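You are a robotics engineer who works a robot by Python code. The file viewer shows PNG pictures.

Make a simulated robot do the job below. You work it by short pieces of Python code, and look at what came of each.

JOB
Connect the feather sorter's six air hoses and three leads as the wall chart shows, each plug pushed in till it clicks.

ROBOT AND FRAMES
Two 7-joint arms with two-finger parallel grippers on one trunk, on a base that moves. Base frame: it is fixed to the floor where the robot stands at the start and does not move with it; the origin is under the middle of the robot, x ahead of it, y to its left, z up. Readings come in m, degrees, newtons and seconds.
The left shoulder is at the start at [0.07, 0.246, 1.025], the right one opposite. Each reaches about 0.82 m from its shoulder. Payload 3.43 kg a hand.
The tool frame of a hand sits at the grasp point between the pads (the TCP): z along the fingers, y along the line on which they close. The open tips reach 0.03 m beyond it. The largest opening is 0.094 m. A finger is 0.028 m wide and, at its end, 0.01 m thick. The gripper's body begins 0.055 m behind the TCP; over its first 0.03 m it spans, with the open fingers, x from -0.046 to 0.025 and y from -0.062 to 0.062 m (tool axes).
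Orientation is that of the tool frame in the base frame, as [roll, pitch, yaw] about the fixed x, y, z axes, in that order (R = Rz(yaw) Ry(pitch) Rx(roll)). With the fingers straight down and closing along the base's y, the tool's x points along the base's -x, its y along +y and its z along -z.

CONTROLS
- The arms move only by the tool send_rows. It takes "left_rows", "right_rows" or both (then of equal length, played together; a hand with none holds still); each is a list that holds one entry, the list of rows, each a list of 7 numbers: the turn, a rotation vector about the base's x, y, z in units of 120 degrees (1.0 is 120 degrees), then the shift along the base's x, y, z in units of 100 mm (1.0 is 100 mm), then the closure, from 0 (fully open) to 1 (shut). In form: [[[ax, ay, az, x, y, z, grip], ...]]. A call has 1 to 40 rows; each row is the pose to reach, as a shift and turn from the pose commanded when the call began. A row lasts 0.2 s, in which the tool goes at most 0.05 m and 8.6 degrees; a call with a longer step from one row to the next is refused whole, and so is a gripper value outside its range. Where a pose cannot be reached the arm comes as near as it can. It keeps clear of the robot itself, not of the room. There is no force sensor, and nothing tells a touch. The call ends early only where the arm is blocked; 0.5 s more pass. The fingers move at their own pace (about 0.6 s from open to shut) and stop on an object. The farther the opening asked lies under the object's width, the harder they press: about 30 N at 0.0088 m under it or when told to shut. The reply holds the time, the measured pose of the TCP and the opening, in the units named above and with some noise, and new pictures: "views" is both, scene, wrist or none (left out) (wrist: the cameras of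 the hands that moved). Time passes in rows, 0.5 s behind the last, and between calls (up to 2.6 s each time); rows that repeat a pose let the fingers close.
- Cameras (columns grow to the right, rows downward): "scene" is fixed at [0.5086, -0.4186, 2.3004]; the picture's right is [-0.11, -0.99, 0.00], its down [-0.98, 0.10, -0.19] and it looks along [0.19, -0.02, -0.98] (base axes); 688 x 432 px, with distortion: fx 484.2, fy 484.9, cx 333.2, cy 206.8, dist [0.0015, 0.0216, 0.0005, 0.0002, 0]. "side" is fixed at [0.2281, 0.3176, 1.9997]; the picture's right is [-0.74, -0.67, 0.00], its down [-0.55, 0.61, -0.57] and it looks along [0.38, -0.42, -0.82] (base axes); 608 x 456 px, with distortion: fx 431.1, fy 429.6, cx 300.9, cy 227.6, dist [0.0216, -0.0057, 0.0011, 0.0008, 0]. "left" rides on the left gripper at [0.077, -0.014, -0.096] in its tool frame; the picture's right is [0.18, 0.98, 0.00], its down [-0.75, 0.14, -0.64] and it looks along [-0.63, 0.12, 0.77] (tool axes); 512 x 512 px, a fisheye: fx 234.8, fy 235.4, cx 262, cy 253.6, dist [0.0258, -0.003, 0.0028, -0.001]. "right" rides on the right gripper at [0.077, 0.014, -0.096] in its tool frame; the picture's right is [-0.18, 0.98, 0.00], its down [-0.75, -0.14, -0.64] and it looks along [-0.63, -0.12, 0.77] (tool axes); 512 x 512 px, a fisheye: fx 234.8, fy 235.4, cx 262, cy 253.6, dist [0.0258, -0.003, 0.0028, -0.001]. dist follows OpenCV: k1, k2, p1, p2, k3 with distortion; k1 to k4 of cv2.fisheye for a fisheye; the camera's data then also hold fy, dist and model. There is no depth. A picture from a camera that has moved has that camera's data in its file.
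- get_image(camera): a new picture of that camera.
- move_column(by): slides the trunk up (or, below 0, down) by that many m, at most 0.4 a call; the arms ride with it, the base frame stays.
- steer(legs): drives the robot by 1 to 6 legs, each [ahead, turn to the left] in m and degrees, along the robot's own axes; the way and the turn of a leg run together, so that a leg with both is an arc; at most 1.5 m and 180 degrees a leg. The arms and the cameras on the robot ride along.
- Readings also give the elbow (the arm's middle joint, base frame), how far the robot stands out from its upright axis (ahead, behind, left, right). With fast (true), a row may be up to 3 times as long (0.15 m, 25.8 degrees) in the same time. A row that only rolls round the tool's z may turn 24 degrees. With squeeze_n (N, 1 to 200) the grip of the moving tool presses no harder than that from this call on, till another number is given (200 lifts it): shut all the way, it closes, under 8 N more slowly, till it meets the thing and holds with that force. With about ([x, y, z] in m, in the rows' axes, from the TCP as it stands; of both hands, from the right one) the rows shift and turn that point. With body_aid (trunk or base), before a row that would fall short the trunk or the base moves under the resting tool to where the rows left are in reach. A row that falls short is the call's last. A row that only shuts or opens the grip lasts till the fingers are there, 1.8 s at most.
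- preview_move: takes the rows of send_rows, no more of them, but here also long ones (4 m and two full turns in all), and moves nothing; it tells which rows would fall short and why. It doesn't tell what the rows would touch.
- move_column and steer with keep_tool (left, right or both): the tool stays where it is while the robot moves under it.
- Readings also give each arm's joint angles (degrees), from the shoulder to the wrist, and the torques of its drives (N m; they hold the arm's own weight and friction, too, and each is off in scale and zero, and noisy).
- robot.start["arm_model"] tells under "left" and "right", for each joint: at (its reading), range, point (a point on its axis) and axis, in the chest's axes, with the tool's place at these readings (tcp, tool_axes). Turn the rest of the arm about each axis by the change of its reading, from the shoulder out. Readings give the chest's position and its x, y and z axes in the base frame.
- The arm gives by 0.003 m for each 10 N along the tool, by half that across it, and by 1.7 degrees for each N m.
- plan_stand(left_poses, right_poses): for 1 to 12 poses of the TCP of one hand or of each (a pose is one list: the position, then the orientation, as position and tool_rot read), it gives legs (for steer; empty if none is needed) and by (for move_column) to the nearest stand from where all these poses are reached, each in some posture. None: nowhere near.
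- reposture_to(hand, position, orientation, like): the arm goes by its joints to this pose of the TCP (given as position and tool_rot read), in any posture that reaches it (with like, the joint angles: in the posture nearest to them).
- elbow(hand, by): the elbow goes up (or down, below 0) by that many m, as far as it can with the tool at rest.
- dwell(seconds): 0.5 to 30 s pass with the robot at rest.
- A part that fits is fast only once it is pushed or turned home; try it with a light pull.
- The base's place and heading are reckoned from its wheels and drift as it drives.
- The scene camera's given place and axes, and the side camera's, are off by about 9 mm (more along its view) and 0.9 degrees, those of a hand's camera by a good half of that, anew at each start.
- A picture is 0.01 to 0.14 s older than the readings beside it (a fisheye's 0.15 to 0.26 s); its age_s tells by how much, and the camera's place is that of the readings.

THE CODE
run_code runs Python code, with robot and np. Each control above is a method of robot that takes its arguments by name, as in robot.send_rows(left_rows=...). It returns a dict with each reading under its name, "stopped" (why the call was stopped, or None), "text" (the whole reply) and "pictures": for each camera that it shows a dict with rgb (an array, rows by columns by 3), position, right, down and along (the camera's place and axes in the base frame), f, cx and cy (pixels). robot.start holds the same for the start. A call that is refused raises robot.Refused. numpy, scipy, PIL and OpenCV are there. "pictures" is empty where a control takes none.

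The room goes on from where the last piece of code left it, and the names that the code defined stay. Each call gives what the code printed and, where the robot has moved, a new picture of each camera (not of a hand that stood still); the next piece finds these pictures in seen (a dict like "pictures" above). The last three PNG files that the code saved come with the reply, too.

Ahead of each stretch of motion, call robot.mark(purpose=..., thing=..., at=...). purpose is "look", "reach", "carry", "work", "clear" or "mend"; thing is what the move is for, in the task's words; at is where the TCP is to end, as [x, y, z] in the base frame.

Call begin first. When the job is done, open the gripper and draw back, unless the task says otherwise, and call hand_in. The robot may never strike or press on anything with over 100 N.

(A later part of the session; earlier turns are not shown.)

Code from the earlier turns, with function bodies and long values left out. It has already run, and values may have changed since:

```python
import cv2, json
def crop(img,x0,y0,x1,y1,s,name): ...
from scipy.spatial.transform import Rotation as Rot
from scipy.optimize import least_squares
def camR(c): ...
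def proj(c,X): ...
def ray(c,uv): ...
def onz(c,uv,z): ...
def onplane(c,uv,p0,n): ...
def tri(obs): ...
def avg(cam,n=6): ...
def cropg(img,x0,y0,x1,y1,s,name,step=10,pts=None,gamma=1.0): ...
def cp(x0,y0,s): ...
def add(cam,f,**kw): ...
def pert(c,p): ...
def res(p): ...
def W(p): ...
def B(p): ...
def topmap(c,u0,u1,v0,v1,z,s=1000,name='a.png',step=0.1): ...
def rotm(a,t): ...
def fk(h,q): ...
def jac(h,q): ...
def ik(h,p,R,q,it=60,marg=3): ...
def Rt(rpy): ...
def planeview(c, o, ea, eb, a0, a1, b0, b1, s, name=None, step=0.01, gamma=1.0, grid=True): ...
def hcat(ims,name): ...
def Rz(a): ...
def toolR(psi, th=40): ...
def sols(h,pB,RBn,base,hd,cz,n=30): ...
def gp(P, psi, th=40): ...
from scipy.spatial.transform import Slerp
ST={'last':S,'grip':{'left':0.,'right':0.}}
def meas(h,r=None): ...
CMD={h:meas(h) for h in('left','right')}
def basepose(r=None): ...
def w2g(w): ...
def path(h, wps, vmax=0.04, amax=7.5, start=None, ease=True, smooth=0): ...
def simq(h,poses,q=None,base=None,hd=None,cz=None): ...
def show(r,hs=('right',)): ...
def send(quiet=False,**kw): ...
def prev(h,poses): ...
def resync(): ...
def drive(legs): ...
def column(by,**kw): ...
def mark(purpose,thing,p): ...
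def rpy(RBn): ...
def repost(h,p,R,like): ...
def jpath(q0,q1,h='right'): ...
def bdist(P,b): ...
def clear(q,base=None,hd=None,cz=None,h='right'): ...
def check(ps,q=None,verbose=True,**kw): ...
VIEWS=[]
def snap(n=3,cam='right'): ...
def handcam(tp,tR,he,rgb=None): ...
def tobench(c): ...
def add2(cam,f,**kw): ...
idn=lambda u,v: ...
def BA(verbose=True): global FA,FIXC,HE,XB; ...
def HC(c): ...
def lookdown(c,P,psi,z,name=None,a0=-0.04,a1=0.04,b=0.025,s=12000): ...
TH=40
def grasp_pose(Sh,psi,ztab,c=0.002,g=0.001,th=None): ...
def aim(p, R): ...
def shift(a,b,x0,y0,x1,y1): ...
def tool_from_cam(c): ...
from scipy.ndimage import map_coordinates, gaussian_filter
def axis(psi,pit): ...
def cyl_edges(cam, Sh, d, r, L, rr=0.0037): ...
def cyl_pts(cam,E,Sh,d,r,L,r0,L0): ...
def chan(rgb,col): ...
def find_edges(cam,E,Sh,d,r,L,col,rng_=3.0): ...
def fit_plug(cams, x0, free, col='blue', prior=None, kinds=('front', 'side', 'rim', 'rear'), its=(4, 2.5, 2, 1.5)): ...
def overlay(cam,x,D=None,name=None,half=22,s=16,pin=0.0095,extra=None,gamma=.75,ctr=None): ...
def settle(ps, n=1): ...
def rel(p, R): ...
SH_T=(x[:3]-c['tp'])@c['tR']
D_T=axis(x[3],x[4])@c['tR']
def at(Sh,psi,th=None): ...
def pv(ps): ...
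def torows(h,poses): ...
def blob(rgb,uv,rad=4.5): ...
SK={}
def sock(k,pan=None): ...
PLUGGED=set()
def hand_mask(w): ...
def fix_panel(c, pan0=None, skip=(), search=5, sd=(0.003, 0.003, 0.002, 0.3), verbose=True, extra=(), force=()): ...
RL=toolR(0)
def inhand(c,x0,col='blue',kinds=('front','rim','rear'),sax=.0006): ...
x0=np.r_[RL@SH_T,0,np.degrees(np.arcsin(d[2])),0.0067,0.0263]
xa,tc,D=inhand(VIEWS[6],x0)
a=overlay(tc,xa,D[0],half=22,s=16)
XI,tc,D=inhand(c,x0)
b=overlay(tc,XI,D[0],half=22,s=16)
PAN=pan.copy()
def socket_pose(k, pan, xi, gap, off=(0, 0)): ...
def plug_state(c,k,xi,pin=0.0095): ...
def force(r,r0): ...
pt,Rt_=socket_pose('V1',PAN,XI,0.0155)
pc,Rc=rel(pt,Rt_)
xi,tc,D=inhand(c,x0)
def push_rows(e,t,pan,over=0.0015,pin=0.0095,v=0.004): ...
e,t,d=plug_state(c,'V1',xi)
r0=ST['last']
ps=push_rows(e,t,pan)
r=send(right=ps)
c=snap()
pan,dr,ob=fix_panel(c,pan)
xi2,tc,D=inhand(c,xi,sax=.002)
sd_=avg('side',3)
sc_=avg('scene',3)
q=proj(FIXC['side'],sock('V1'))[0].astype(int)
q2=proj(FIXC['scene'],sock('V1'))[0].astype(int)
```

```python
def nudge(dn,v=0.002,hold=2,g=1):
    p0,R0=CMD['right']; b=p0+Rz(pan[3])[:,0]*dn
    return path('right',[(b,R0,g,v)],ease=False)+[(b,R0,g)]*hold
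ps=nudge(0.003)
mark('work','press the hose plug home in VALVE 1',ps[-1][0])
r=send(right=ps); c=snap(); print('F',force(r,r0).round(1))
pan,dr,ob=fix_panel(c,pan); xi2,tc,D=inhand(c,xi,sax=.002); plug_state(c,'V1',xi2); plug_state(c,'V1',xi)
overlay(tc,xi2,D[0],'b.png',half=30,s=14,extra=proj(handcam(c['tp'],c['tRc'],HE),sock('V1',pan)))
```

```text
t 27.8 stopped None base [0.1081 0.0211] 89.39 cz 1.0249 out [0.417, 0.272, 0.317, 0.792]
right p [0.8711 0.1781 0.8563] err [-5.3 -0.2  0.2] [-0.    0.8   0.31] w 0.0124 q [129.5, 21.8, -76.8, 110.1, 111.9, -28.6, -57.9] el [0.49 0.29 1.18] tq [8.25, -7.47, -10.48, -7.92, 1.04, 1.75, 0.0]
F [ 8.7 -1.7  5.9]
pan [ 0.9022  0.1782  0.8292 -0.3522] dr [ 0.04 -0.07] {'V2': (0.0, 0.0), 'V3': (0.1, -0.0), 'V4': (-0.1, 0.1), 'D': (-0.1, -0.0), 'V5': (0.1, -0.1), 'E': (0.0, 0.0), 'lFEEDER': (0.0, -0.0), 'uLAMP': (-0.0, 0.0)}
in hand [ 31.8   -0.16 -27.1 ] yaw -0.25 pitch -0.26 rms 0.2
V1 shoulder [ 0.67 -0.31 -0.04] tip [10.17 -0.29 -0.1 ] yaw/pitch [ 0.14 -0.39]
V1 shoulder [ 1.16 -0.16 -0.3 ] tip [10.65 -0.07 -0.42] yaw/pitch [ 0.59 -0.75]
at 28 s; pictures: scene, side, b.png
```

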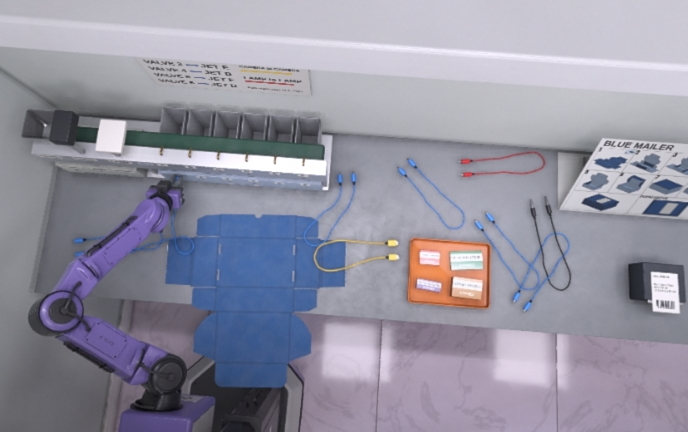

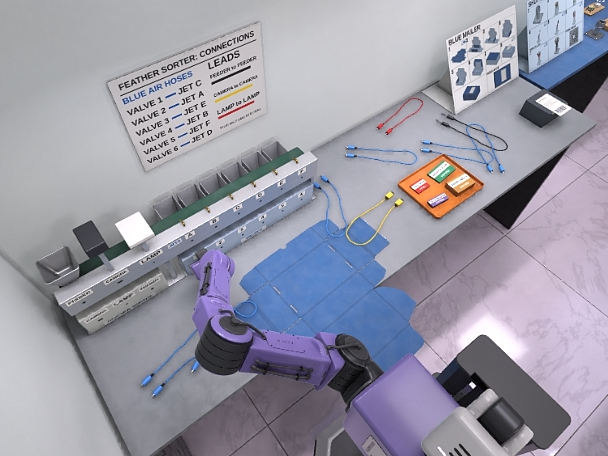

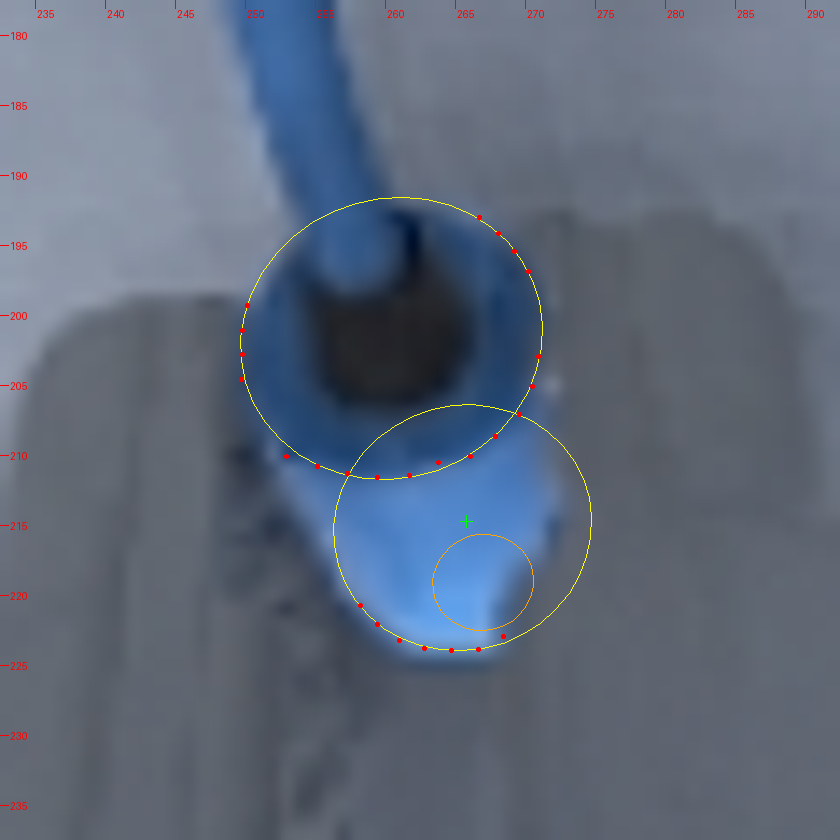

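```python
for v in VIEWS[-3:]:
    p,R=tool_from_cam(v); print('cam-tool',p.round(4),'read',v['tp'].round(4),'cmd',v['cmd'][0].round(4),'vision',(v['tp']-v['pan'][:3]).round(4),v['age_s'])
ps=nudge(-0.0055,v=0.003)
mark('work','light pull on the hose plug in VALVE 1',ps[-1][0])
r=send(right=ps); c=snap(); print('F',force(r,r0).round(1))
pan,dr,ob=fix_panel(c,pan); xi2,tc,D=inhand(c,xi,sax=.002); plug_state(c,'V1',xi2); plug_state(c,'V1',xi)
v=c; p,R=tool_from_cam(v); print('cam-tool',p.round(4),'read',v['tp'].round(4),'cmd',v['cmd'][0].round(4),'vision',(v['tp']-v['pan'][:3]).round(4),v['age_s'])
```

```text
cam-tool [0.8539 0.1813 0.8555] read [0.8543 0.1792 0.855 ] cmd [0.8545 0.179  0.8561] vision [-0.05    0.0009  0.0271] 0.227
cam-tool [0.8696 0.1814 0.8563] read [0.8704 0.1787 0.8554] cmd [0.8735 0.1783 0.8561] vision [-0.0344 -0.0001  0.0272] 0.242
cam-tool [0.8704 0.1808 0.8579] read [0.8711 0.1781 0.8563] cmd [0.8764 0.1783 0.8561] vision [-0.0311 -0.      0.0271] 0.242
t 28.8 stopped None base [0.1081 0.0211] 89.39 cz 1.0254 out [0.417, 0.272, 0.315, 0.792]
right p [0.8709 0.1783 0.8559] err [-0.1 -0.1 -0.2] [0.   0.2  0.11] w 0.0124 q [129.2, 21.2, -76.6, 110.8, 114.1, -28.4, -59.5] el [0.49 0.29 1.18] tq [7.44, -7.19, -6.62, -4.42, 0.39, 0.7, -0.04]
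F [-2.7  0.3  2.9]
pan [ 0.9022  0.1782  0.8291 -0.3823] dr [ 0.03 -0.02] {'V2': (0.0, -0.0), 'V3': (0.0, -0.0), 'V4': (0.1, -0.0), 'D': (-0.1, -0.0), 'V5': (-0.1, 0.1), 'E': (0.1, 0.0), 'lFEEDER': (0.0, -0.0), 'uLAMP': (-0.0, 0.0)}
in hand [ 32.35  -0.23 -27.25] yaw -0.24 pitch -0.07 rms 0.19
V1 shoulder [ 1.23 -0.32 -0.2 ] tip [10.73 -0.33 -0.15] yaw/pitch [-0.02  0.35]
V1 shoulder [ 1.17 -0.11 -0.32] tip [10.67 -0.04 -0.35] yaw/pitch [ 0.42 -0.2 ]
cam-tool [0.8709 0.1817 0.8571] read [0.8709 0.1783 0.8559] cmd [0.871  0.1784 0.8561] vision [-0.0313  0.0001  0.0268] 0.241
at 29 s; pictures: scene, side
```

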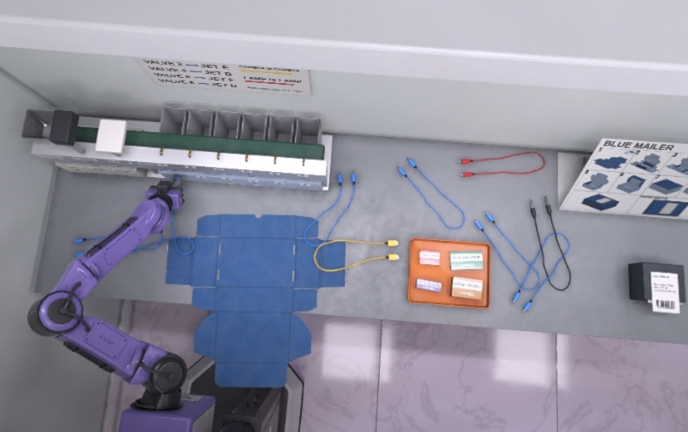

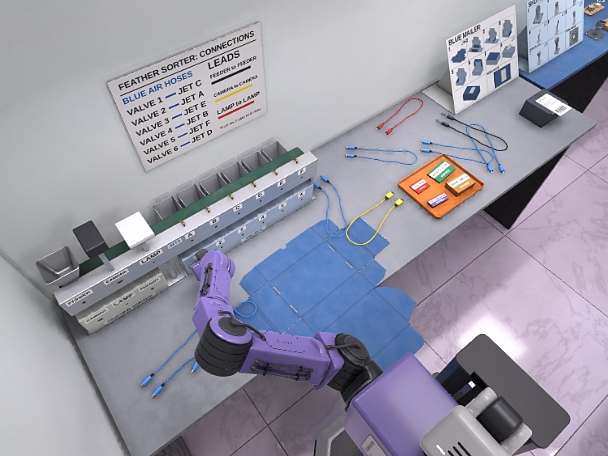

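```python
for v in VIEWS[-4:]:
    print(v['tp'].round(4),{o[0]:tuple(o[2].round(2).tolist()) for o in v['ob']})
print(shift(VIEWS[-3]['rgb'],VIEWS[-2]['rgb'],140,215,200,290),shift(VIEWS[-3]['rgb'],VIEWS[-2]['rgb'],420,180,490,250))
hcat([cropg(v['rgb'],150,215,200,290,9,None) for v in VIEWS[-4:]],'a.png')
print(seen['right']['age_s'])
```

```text
[0.8543 0.1792 0.855 ] {'V2': (176.34, 236.36), 'V3': (109.26, 248.88), 'V4': (64.29, 258.31), 'D': (69.6, 357.35), 'V5': (34.19, 265.01), 'E': (37.67, 350.21), 'lFEEDER': (443.19, 202.77)}
[0.8704 0.1787 0.8554] {'V2': (168.12, 232.38), 'V3': (98.76, 246.38), 'V4': (54.04, 256.62), 'D': (58.62, 360.45), 'V5': (24.57, 264.02), 'E': (27.55, 352.22), 'lFEEDER': (452.61, 196.87), 'uLAMP': (439.29, 346.27)}
[0.8711 0.1781 0.8563] {'V2': (166.03, 231.39), 'V3': (96.27, 245.78), 'V4': (51.88, 256.16), 'D': (56.35, 360.99), 'V5': (22.54, 263.76), 'E': (25.55, 352.64), 'lFEEDER': (454.72, 195.46), 'uLAMP': (441.56, 347.08)}
[0.8709 0.1783 0.8559] {'V2': (166.12, 231.53), 'V3': (96.61, 245.9), 'V4': (52.11, 256.38), 'D': (57.59, 360.76), 'V5': (23.3, 263.76), 'E': (26.75, 352.49), 'lFEEDER': (454.99, 195.29), 'uLAMP': (440.99, 346.96)}
[-2.1453 -0.3815] [ 2.2561 -1.0253]
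0.241
at 29 s; pictures: a.png
```

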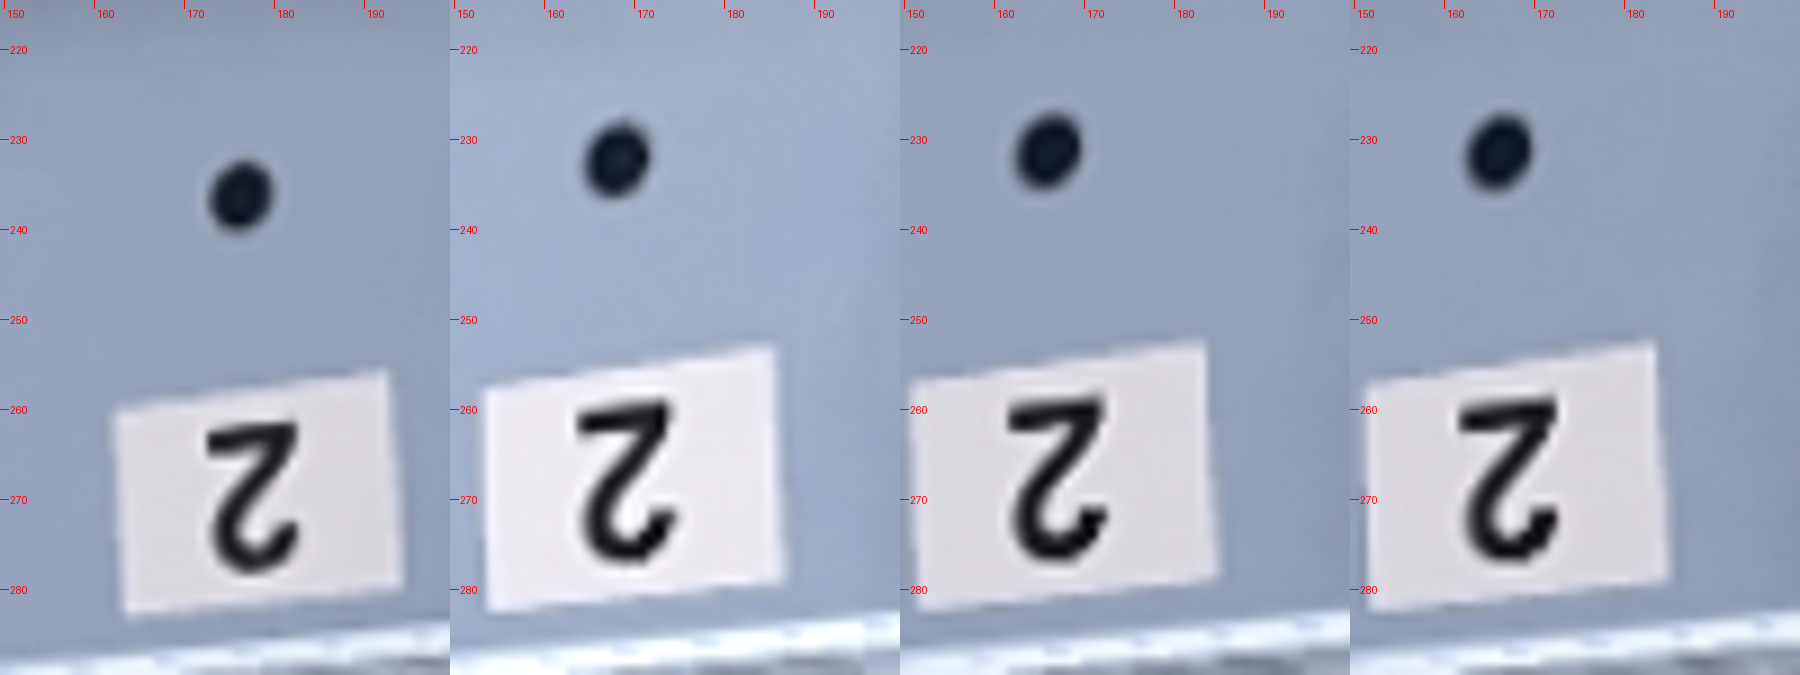

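```python
def settle(ps,n=None):
    # soft landing, so that the hand is at rest when the picture is taken
    a=ps[-2] if len(ps)>1 else (CMD['right'][0],CMD['right'][1],ps[-1][2]); b=ps[-1]
    sl=Slerp([0,1],Rot.from_matrix([a[1],b[1]])); L=np.linalg.norm(b[0]-a[0])+0.2*Rot.from_matrix(a[1].T@b[1]).magnitude()
    fr=[0.85,0.985] if L>0.006 else [0.95]
    return ps[:-1]+[(a[0]*(1-f)+b[0]*f,sl(f).as_matrix(),b[2]) for f in fr]+[b]
def nudge(dn,v=0.003,g=1):
    p0,R0=CMD['right']; b=p0+Rz(pan[3])[:,0]*dn
    return settle(path('right',[(b,R0,g,v)],ease=False))
ps=nudge(-0.002)
mark('work','light pull on the hose plug in VALVE 1',ps[-1][0])
r=send(right=ps); c=snap(); print('F',force(r,r0).round(1))
pan,dr,ob=fix_panel(c,pan); xi2,tc,D=inhand(c,xi,sax=.002); plug_state(c,'V1',xi2); plug_state(c,'V1',xi)
```

```text
t 29.5 stopped None base [0.1081 0.0211] 89.39 cz 1.0239 out [0.417, 0.272, 0.314, 0.792]
right p [0.871  0.1781 0.8562] err [ 2.1 -0.3  0.1] [-0.15 -0.3   0.08] w 0.0124 q [128.8, 20.8, -76.5, 111.3, 115.5, -28.2, -60.6] el [0.49 0.29 1.18] tq [7.58, -5.69, -5.03, -2.62, -0.06, -0.12, -0.07]
F [-6.1  0.3 -0.6]
pan [ 0.9025  0.1779  0.8297 -0.352 ] dr [0.08 0.11] {'V2': (0.0, 0.0), 'V3': (-0.0, -0.0), 'V4': (0.1, 0.0), 'D': (0.0, 0.0), 'V5': (-0.1, 0.1), 'E': (-0.0, -0.1), 'lFEEDER': (0.1, -0.0), 'uLAMP': (-0.1, -0.0)}
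in hand [ 31.81  -0.2  -27.06] yaw -0.37 pitch -0.14 rms 0.18
V1 shoulder [ 0.73 -0.29 -0.07] tip [10.23 -0.32  0.04] yaw/pitch [-0.21  0.66]
V1 shoulder [ 1.21 -0.1  -0.36] tip [10.71 -0.04 -0.33] yaw/pitch [0.36 0.18]
at 30 s; pictures: scene, side
```

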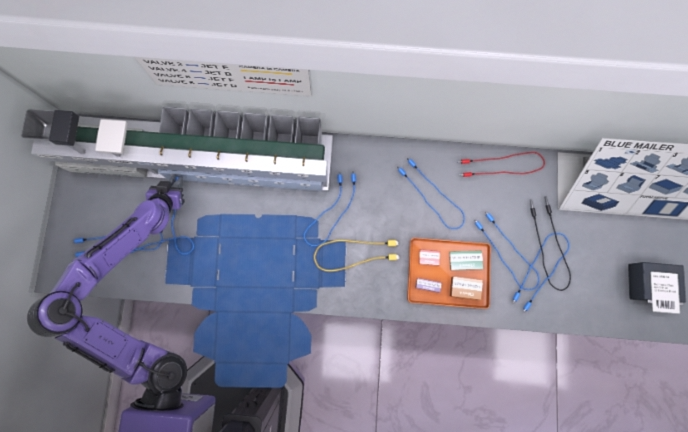

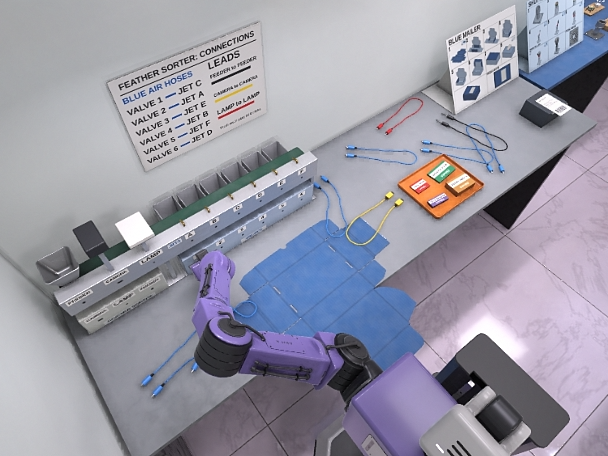

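```python
PLUGGED.add('V1'); PAN=np.array([0.9025,0.1781,0.8290,-0.3])
def fixcam(k,n=3): 
    c=dict(FIXC[k]); c['rgb']=avg(k,n)['rgb']; return c
ZP=0.7857
def tops(u0,u1,v0,v1,s=2000,name='a.png',z=None,cams=('scene','side')):
    ims=[planeview(fixcam(k),[0,0,z or ZP],[0,-1,0],[1,0,0],-v1,-v0,u0,u1,s,step=0.05) for k in cams]; hcat(ims,name)
tops(0.52,0.95,0.1,0.56)
```

```text
at 30 s; pictures: a.png
```

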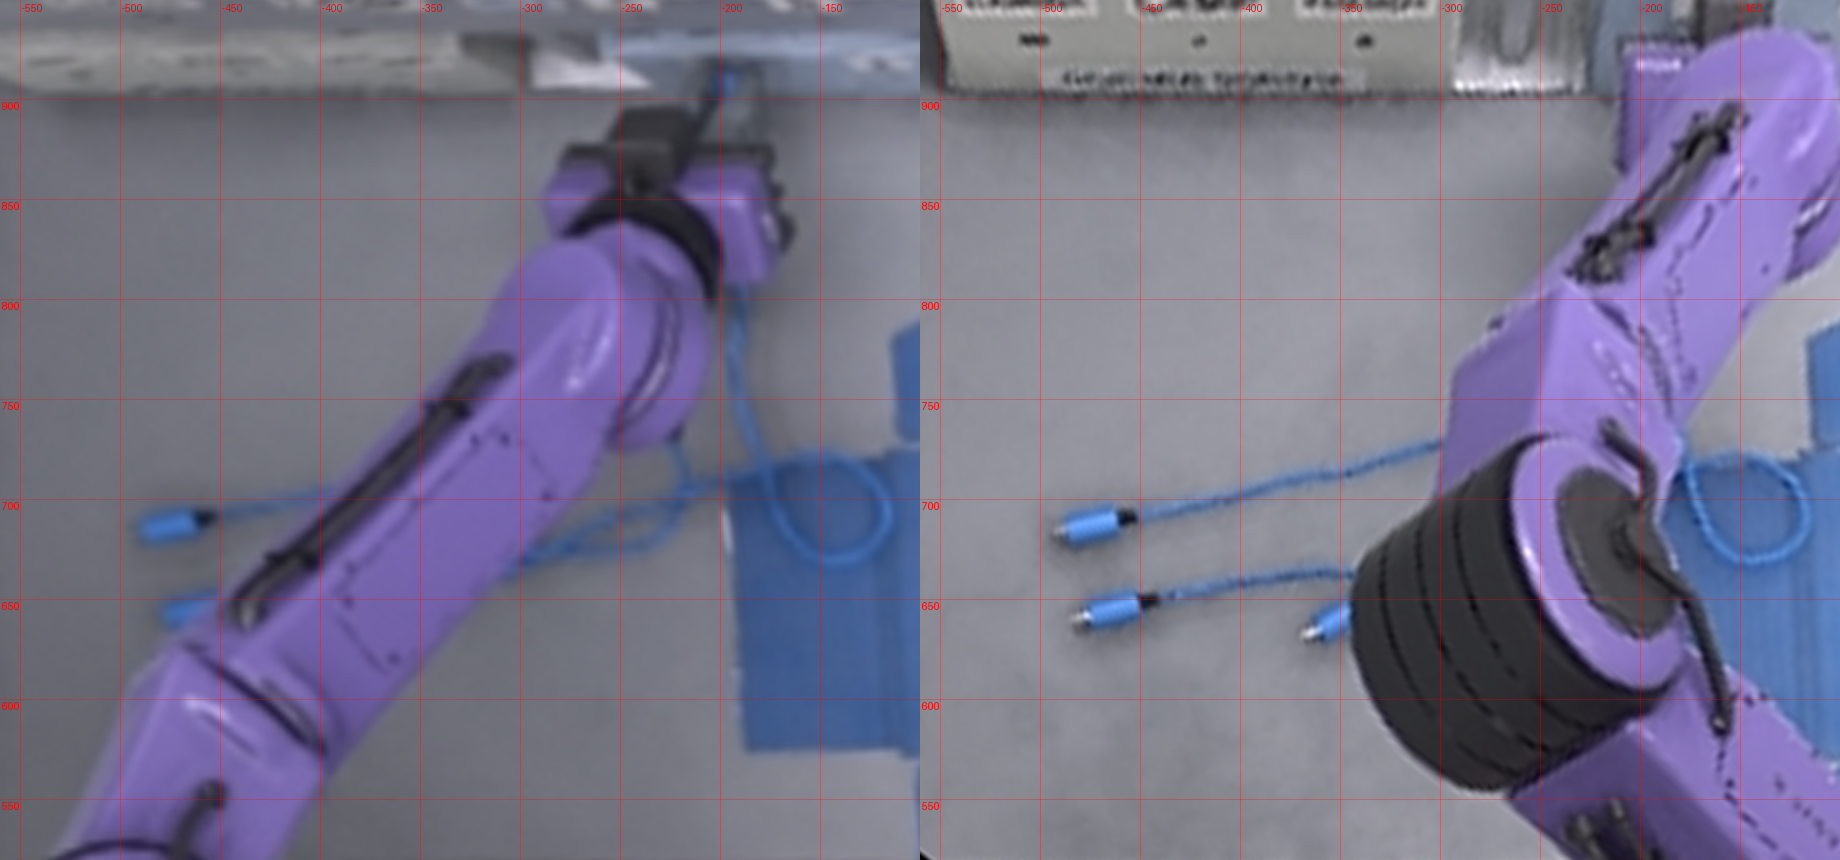

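```python
def release_rows(w=0.03,back=0.002):
    p0,R0=CMD['right']; p=p0+Rz(PAN[3])[:,0]*back; g=w2g(w)
    return [(p,R0,0.88),(p,R0,g),(p+[-0.002,0,0.002],R0,g)]
def go(ps,limit=40,**kw):
    r=None
    for i in range(0,len(ps),limit):
        r=send(right=ps[i:i+limit],**kw)
        if r['stopped']: break
    return r
def withgrip(g,f):
    old=ST['grip']['right']; ST['grip']['right']=g
    try: return f()
    finally: ST['grip']['right']=old
def follow(ps,wps,**kw):
    return ps+withgrip(ps[-1][2],lambda:path('right',wps,start=ps[-1][:2],**kw))
ZTAB=0.779; CC_=0.0028
G=w2g(0.032)
pg,Rg=grasp_pose([0.635,0.361],115,ZTAB,c=CC_)
ps=release_rows(); p1,R1=ps[-1][:2]
ps=settle(follow(ps,[(p1+[-0.04,0.0,0.04],R1,G,0.022),(np.array([0.74,0.27,0.91]),toolR(50),G),(pg+[0,0,0.05],Rg,G)],smooth=1.2,amax=8)); check(ps)
if prev('right',ps):
    mark('clear','hose plug in VALVE 1',p1+[-0.04,0,0.04]); r=go(ps[:3],quiet=True)
    mark('reach','second plug of the first blue hose',pg); r=go(ps[3:]); c=snap()
    cropg(c['rgb'],0,0,512,310,3.2,'a.png',20)
```

```text
sim ok True end q [ 143.   15.  -69.  119.  102.  -88. -121.] el [0.46 0.26 1.24] clear 0.033 ('hand', 'sorter')
preview 23 every row is in reach
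t 34.7 stopped None base [0.1081 0.0211] 89.39 cz 1.025 out [0.417, 0.272, 0.315, 0.642]
right p [0.649  0.3321 0.8618] err [ 0.1  0.9 -0.2] [ 0.06 -0.14 -0.04] w 0.0318 q [143.2, 14.7, -68.8, 118.6, 102.2, -87.2, -120.5] el [0.46 0.26 1.24] tq [8.3, -6.25, -3.32, -4.68, 0.34, -0.26, -0.05]
at 35 s; pictures: scene, right, side, a.png
```

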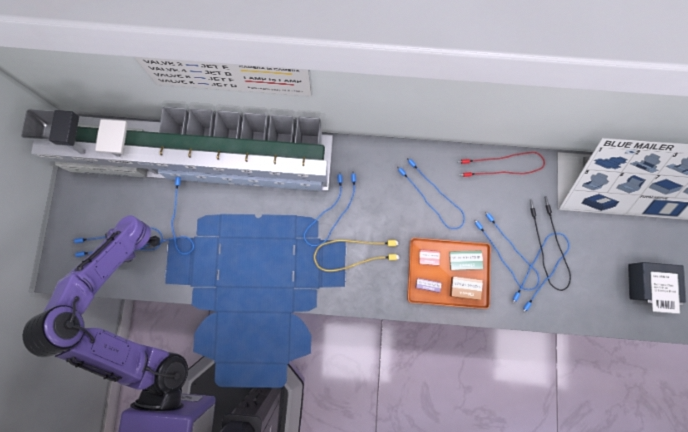

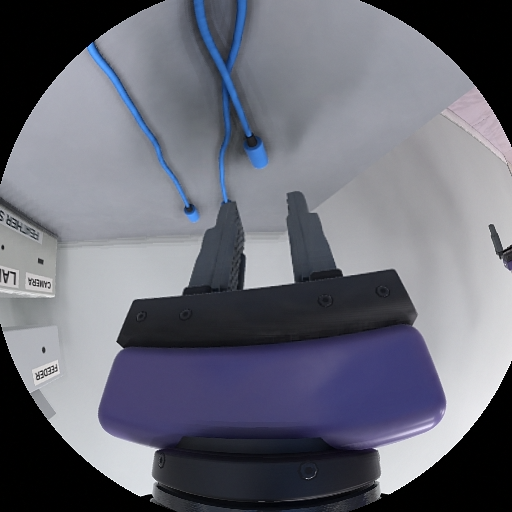

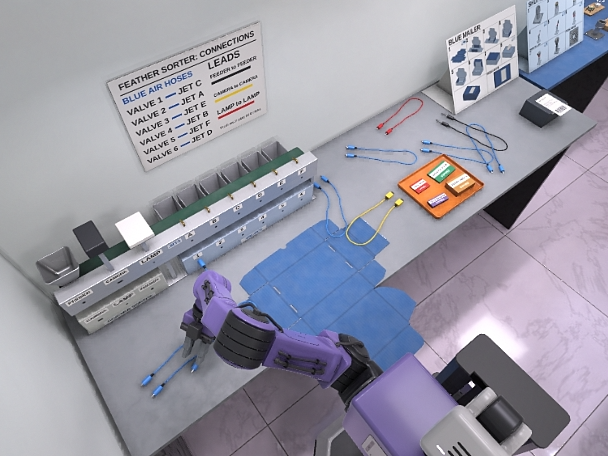

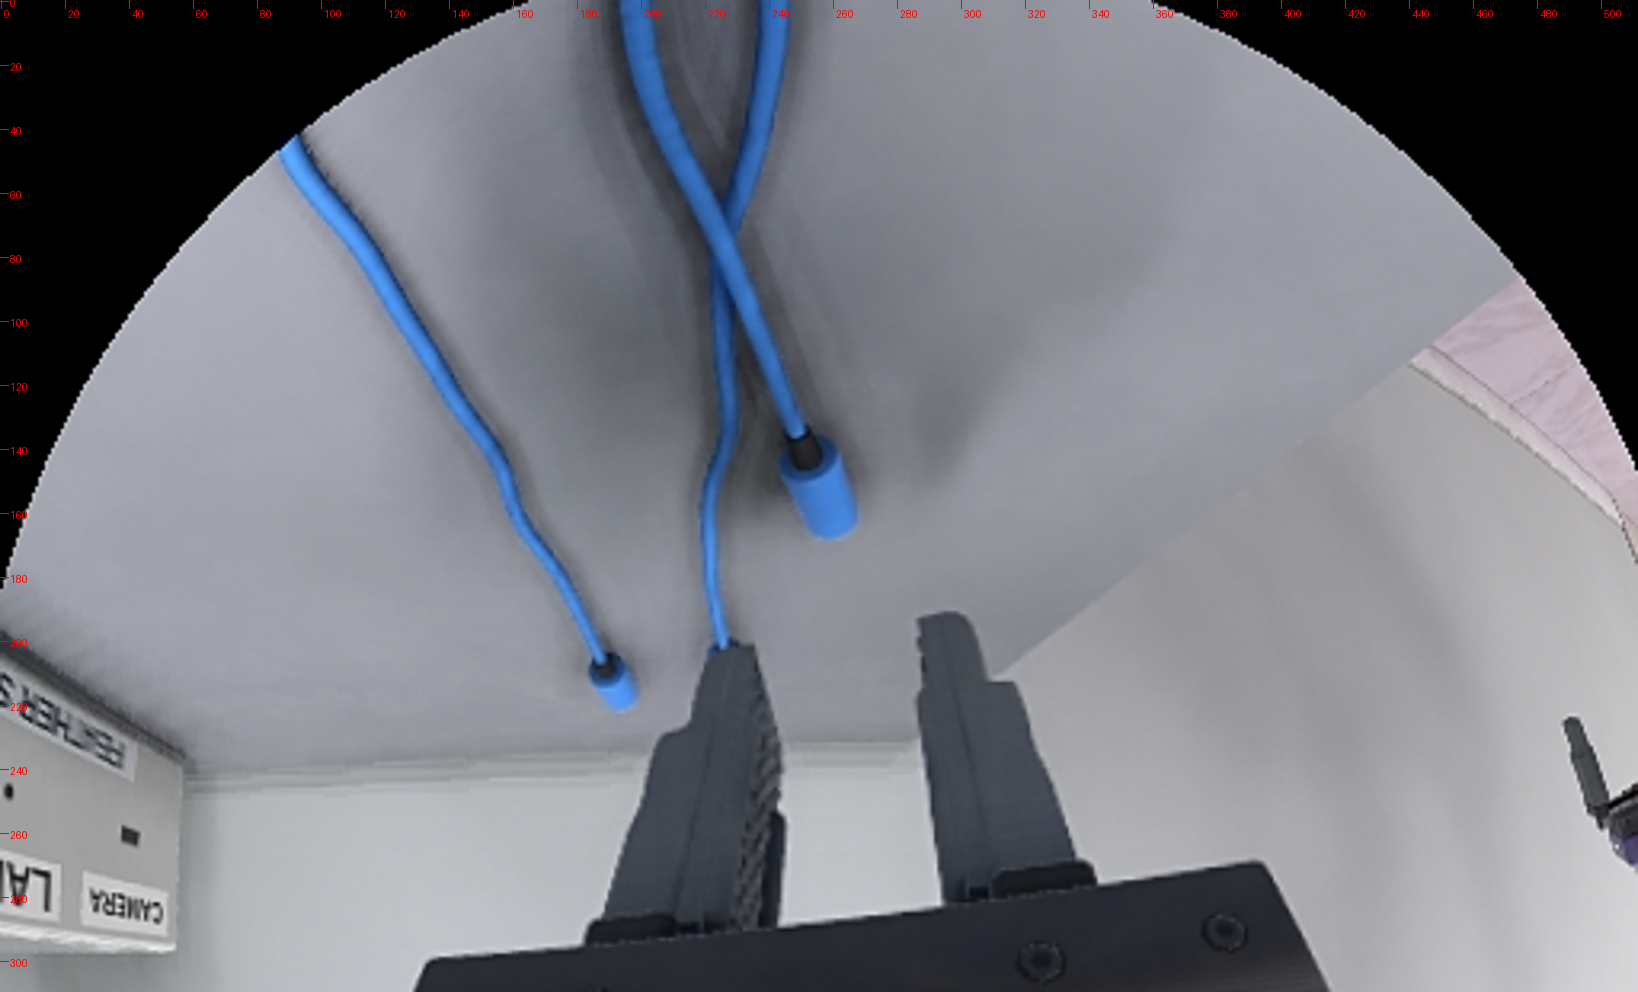

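```python
PR,PL=0.0067,0.0262
def locate(c,front,rear,col='blue',r=PR,L=PL,z=ZP,name='a.png',zsd=.0008):
    hc=HC(c); Q=onz(hc,[rear,front],z); d=Q[1]-Q[0]; psi=np.degrees(np.arctan2(d[1],d[0]))
    x0=np.r_[Q.mean(0)+axis(psi,0)*L/2,psi,0,r,L]
    x,rms,D=fit_plug([hc],x0,[0,1,2,3,4],col,prior=lambda y:[(y[2]-z)/zsd,y[4]/1.5],its=(4,3,2,1.5))
    x2,rms2,_=fit_plug([hc],x,[0,1,3,4,5,6],col,its=(1.5,))
    print('plug',x.round(4),'rms',round(rms,2),'| free size',x2[3:].round(4))
    hcat([overlay(hc,x,D[0],half=25,s=14),lookdown(hc,x[:3],x[3],z-r+.002,a0=-0.07,a1=0.02,b=0.04,s=8700)],name); return x
XP=locate(c,(259.3,161),(252,142.5))
Q=onz(HC(c),[(227,120),(227.5,132),(224.5,143),(221.5,155),(221.5,170)],ZTAB+.002); print(((Q-XP[:3])@Rz(XP[3])*1e3).round(1))
```

```text
plug [  0.6335   0.3654   0.7855 118.6476   0.7375   0.0067   0.0262] rms 0.16 | free size [118.9516   2.085    0.0067   0.0254]
[[-50.8 -10.2  -4.5]
 [-39.  -13.8  -4.5]
 [-27.9 -20.   -4.5]
 [-14.1 -27.4  -4.5]
 [  7.5 -35.6  -4.5]]
at 35 s; pictures: a.png
```

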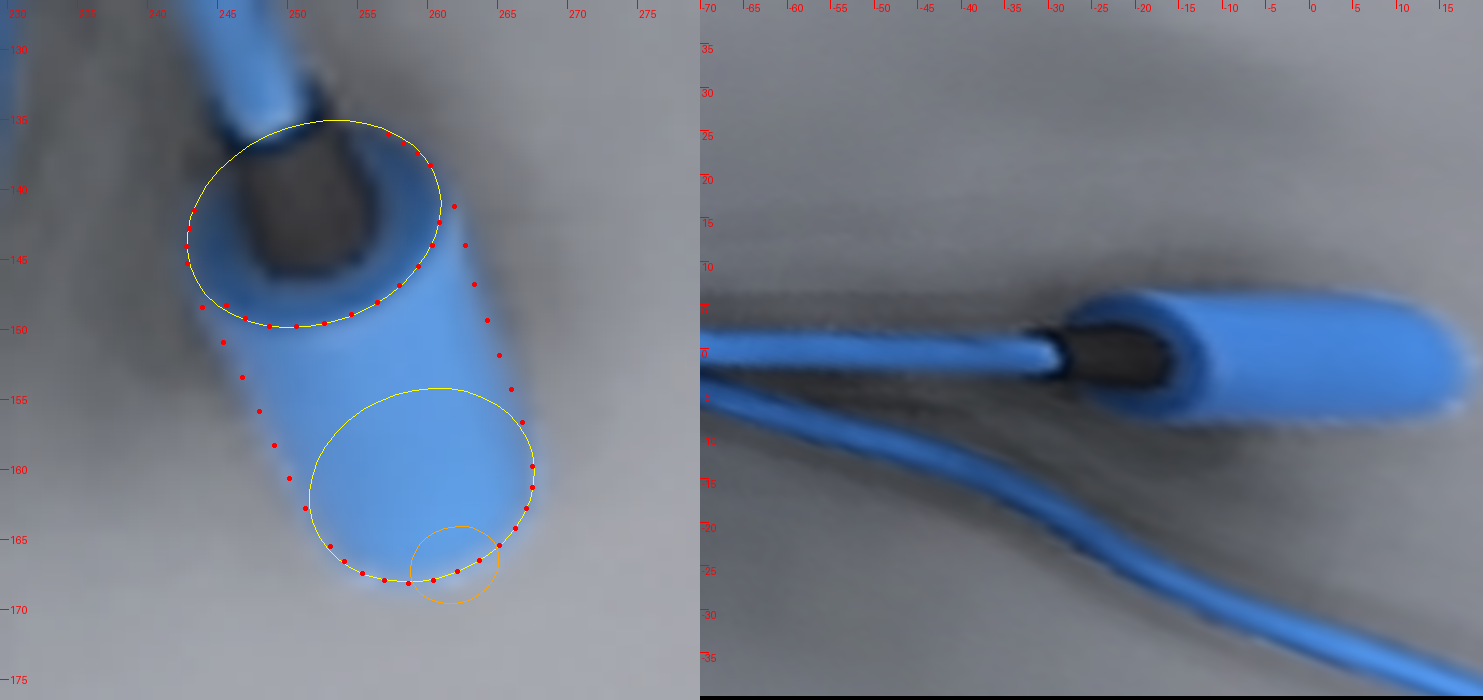

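```python
def do_grasp(XP,thing,w=0.026,side=0.0,c=None,below=0.0053,th=None,lead=None):
    Sh=XP[:3]+Rz(XP[3])[:,1]*side
    pg,Rg=grasp_pose(Sh,XP[3],XP[2]-below,c=CC_ if c is None else c,g=0,th=th); pc,Rc=rel(pg,Rg); g=w2g(w)
    ps=path('right',[(pc+[0,0,0.016],Rc,g,0.022),(pc,Rc,g,0.009)],ease=False)
    ps=ps[:-1]+[(pc+[0,0,.001],Rc,g),(pc,Rc,g)]+[(pc,Rc,1.0)]
    check(ps); mark('reach',thing,pg)
    r=send(right=ps); cc=snap()
    R=cc['tR']; sh=RL@((XP[:3]-cc['tp'])@R); d=RL@(axis(XP[3],XP[4])@R)
    x0=np.r_[sh[0],0,sh[2],0,np.degrees(np.arcsin(d[2])),XP[5],XP[6]]; print('expected in hand',(sh*1e3).round(1))
    return x0,cc
X0,c=do_grasp(XP,'second plug of the first blue hose',w=0.019,side=0.0005)
XI,tc,D=inhand(c,X0); overlay(tc,XI,D[0],'a.png',half=30,s=12)
def pre_pose(k,xi,gap=0.0175):
    return socket_pose(k,PAN,xi,gap)
def atS(Sh,psi,xi=None):
    xi=XI if xi is None else xi; R=toolR(psi,TH); return np.array(Sh,float)-R@RL.T@xi[:3],R
pt,Rt_=pre_pose('C',XI)
ps=settle(path('right',[(CMD['right'][0]+[0,0,.04],None,1,0.025),(*atS([0.70,0.29,0.92],80),1),(*atS([0.78,0.13,0.955],25),1),(pt+[-0.035,0.005,0.004],Rt_,1),(pt,Rt_,1,0.02)],smooth=1.3,amax=8)); rs=check(ps); prev('right',ps); print([round(x_[0][5]) for x_ in rs])
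```

```text
sim ok True end q [ 138.   22.  -64.  115.  104.  -85. -128.] el [0.49 0.27 1.21] clear 0.037 ('hand', 'bench')
t 36.6 stopped None base [0.1081 0.0211] 89.39 cz 1.0241 out [0.417, 0.272, 0.315, 0.651]
right p [0.6493 0.3373 0.8129] err [0.6 1.7 0.6] [ 0.04 -0.07  0.17] w 0.0124 q [137.6, 21.2, -63.5, 115.1, 104.0, -85.1, -127.6] el [0.49 0.27 1.21] tq [9.38, -6.64, -3.38, -3.81, 0.32, -0.25, -0.02]
expected in hand [ 32.3   0.2 -27.4]
in hand [ 32.07  -0.13 -26.42] yaw -0.16 pitch 0.19 rms 0.14
sim ok True end q [ 142.   24. -108.  114.  103.  -53.  -57.] el [0.5  0.24 1.23] clear 0.049 ('hand', 'bench')
preview 22 every row is in reach
[-86, -87, -87, -87, -86, -84, -83, -81, -79, -76, -73, -71, -68, -65, -62, -59, -56, -54, -53, -53, -53, -53]
at 37 s; pictures: scene, right, side, a.png
```

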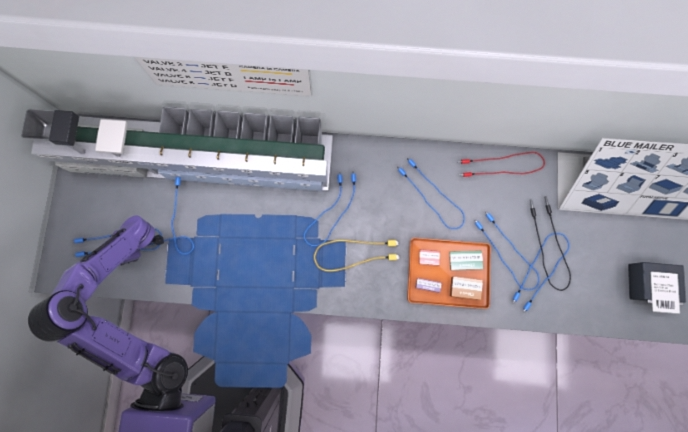

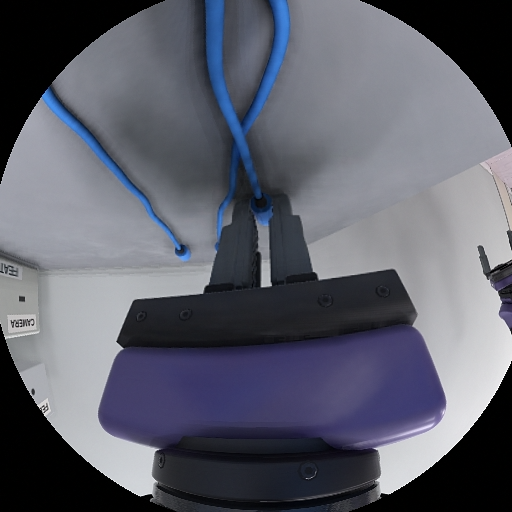

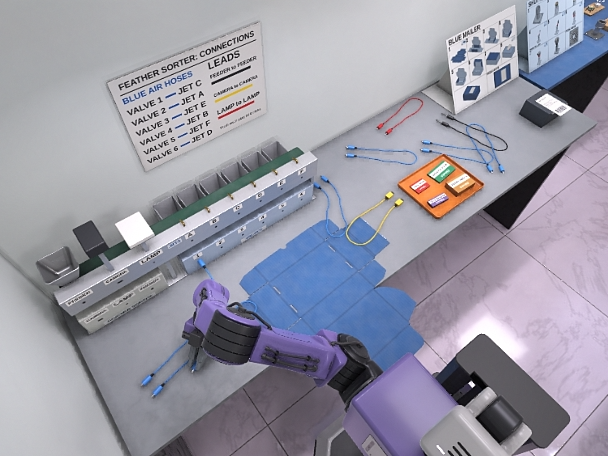

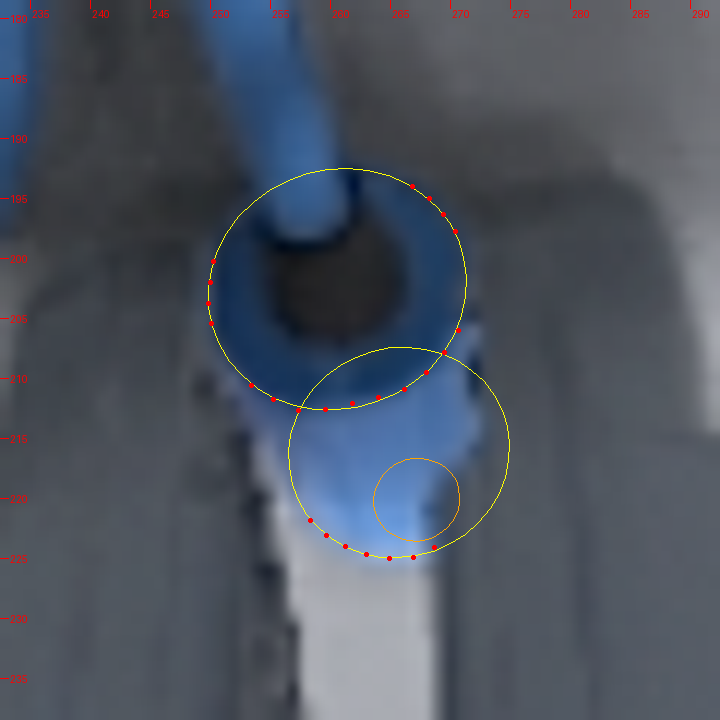

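```python
def survey(k,X0,col='blue',pin=0.0095,**kw):
    global pan,xi,c,e,t,r0
    c=snap(); r0=ST['last']
    pan,dr,ob=fix_panel(c,skip=(k,),**kw); xi,tc,D=inhand(c,X0,col); e,t,d=plug_state(c,k,xi,pin)
    a=overlay(tc,xi,D[0],half=28,s=11,pin=pin,extra=proj(handcam(c['tp'],c['tRc'],HE),sock(k,pan)))
    hcat([cropg(c['rgb'],20,90,500,330,2.5,None,20,pts=[o[2] for o in ob]),a],'a.png')
mark('carry','blue air hose plug to JET C',pt)
r=go(ps); survey('C',X0)
```

```text
t 41.3 stopped None base [0.1081 0.0211] 89.39 cz 1.0241 out [0.417, 0.272, 0.315, 0.775]
right p [0.8522 0.0175 0.9721] err [-0.  -0.9  1.6] [0.08 0.11 0.  ] w 0.0121 q [141.3, 23.9, -107.9, 113.5, 103.5, -53.3, -56.5] el [0.5  0.23 1.23] tq [3.37, -8.11, -6.05, -6.35, 0.42, 0.46, 0.02]
pan [ 0.9017  0.1782  0.8299 -0.2283] dr [-0.08 -0.08] {'A': (-0.0, 0.0), 'V2': (0.0, 0.0), 'B': (-0.0, -0.0), 'V3': (-0.1, -0.2), 'V4': (0.1, 0.0), 'D': (-0.0, -0.0), 'V5': (0.1, 0.1), 'E': (0.0, -0.0), 'V6': (-0.0, 0.0), 'F': (-0.1, 0.0)}
in hand [ 31.51  -0.18 -26.15] yaw 0.13 pitch 0.97 rms 0.18
C shoulder [-17.46  -1.02   0.89] tip [-7.96 -0.98  1.01] yaw/pitch [0.22 0.75]
at 41 s; pictures: scene, right, side, a.png
```

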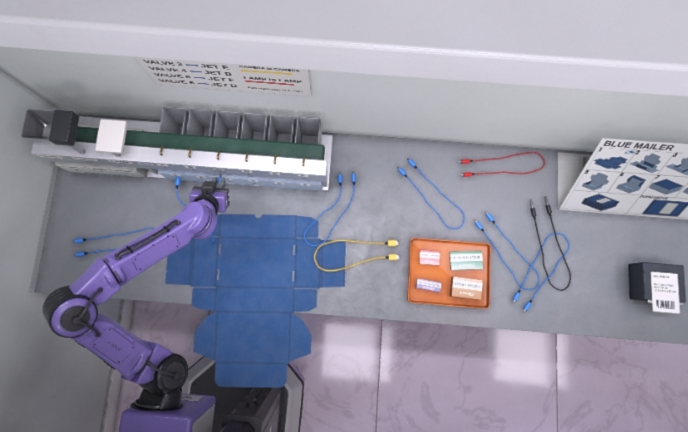

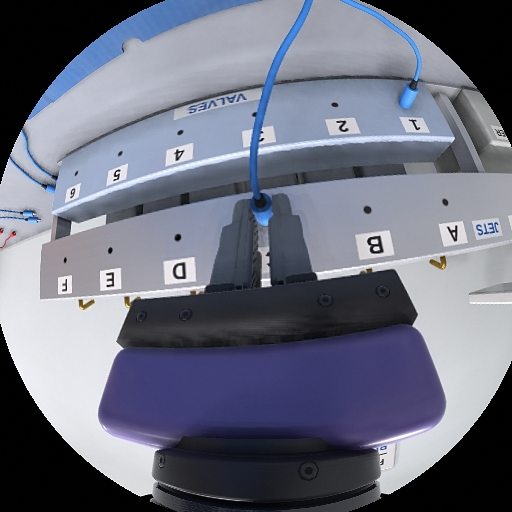

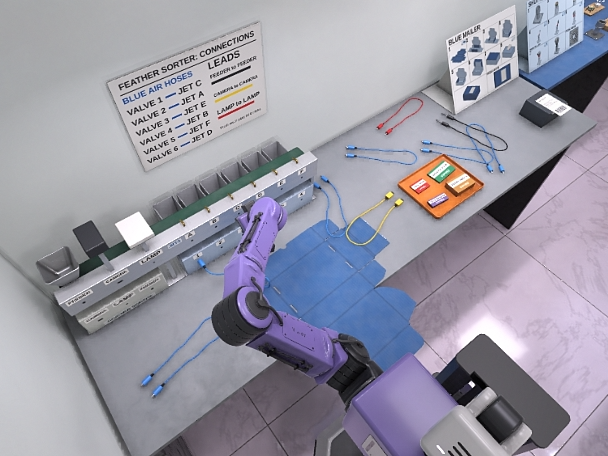

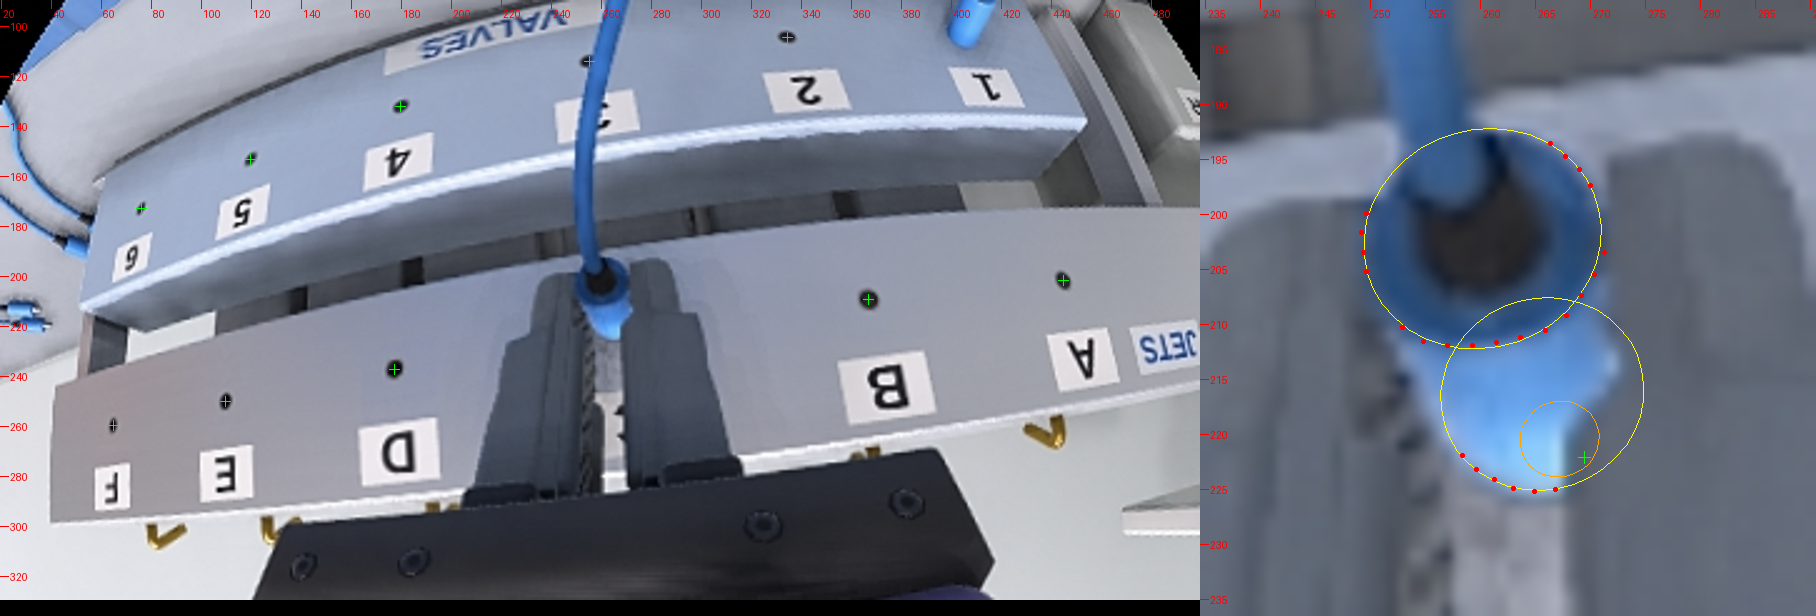

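```python
def plug_in(k,thing,over=0.0045,pin=0.0095,bias=(-0.00015,-0.0001),col='blue',pull=True):
    global pan,c,r1
    Rp=Rz(pan[3]); p0,R0=CMD['right']; n=Rp[:,0]; lat=Rp@np.array([0,bias[0]-t[1],bias[1]-t[2]])
    a=p0+lat+n*max(-t[0]-0.0035,0); b=p0+lat+n*(-e[0]+over)
    ps=settle(path('right',[(a,R0,1,0.003),(b,R0,1,0.004)],ease=False))
    mark('work','push '+thing+' home',b); m0=meas('right')[0]
    r1=send(right=ps); return after(k,pin,col,m0)
def after(k,pin=0.0095,col='blue',m0=None):
    global pan,c
    c=snap(); print('  F',force(ST['last'],r0).round(1),'cmd-read along',round(1e3*((CMD['right'][0]-c['tp'])-(meas_cmd0-meas('right',r0)[0]))[0],1))
    pan,dr,ob=fix_panel(c,pan,skip=(k,),verbose=False); e2,t2,d2=plug_state(c,k,xi,pin)
    return e2
def pull_check(k,thing,pin=0.0095,by=0.002):
    slack=(CMD['right'][0]-meas('right')[0])[0]-(meas_cmd0-meas('right',r0)[0])[0]
    ps=nudge(-slack-by,v=0.0035); mark('work','light pull on '+thing,ps[-1][0]); send(right=ps); return after(k,pin)
def seated(c,k,col='blue',r=PR,L=PL):
    hc=handcam(c['tp'],c['tRc'],HE,c['rgb']); X=sock(k,c['pan']); x0=np.r_[X,c['pan'][3],0,r,L]
    x,rms,D=fit_plug([hc],x0,[0,1,2],col,prior=lambda y:list((y[1:3]-X[1:3])/.0002),its=(2.5,1.5)); print(k,'seat',((x[:3]-X)*1e3).round(2),round(rms,2)); return overlay(hc,x0,D[0],half=20,s=14)
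seated(c,'V1').save('b.png')
meas_cmd0=CMD['right'][0].copy()
e2=plug_in('C','the hose plug in JET C')
if e2[0]>-0.001: pull_check('C','the hose plug in JET C')
```

```text
V1 seat [-0.18  0.03  0.07] 0.28
t 43.1 stopped None base [0.1081 0.0211] 89.39 cz 1.025 out [0.417, 0.272, 0.316, 0.793]
right p [0.8705 0.0184 0.9705] err [-3.6 -0.7  1.1] [ 0.    0.61 -0.16] w 0.0122 q [141.7, 26.8, -107.2, 108.9, 101.5, -52.9, -53.5] el [0.51 0.23 1.22] tq [3.59, -9.84, -6.11, -9.25, 1.55, 1.29, -0.07]
  F [7.5 0.9 1.8] cmd-read along 3.6
C shoulder [-2.43 -0.33 -1.  ] tip [ 7.07 -0.29 -0.99] yaw/pitch [0.19 0.04]
at 43 s; pictures: scene, right, side, b.png
```

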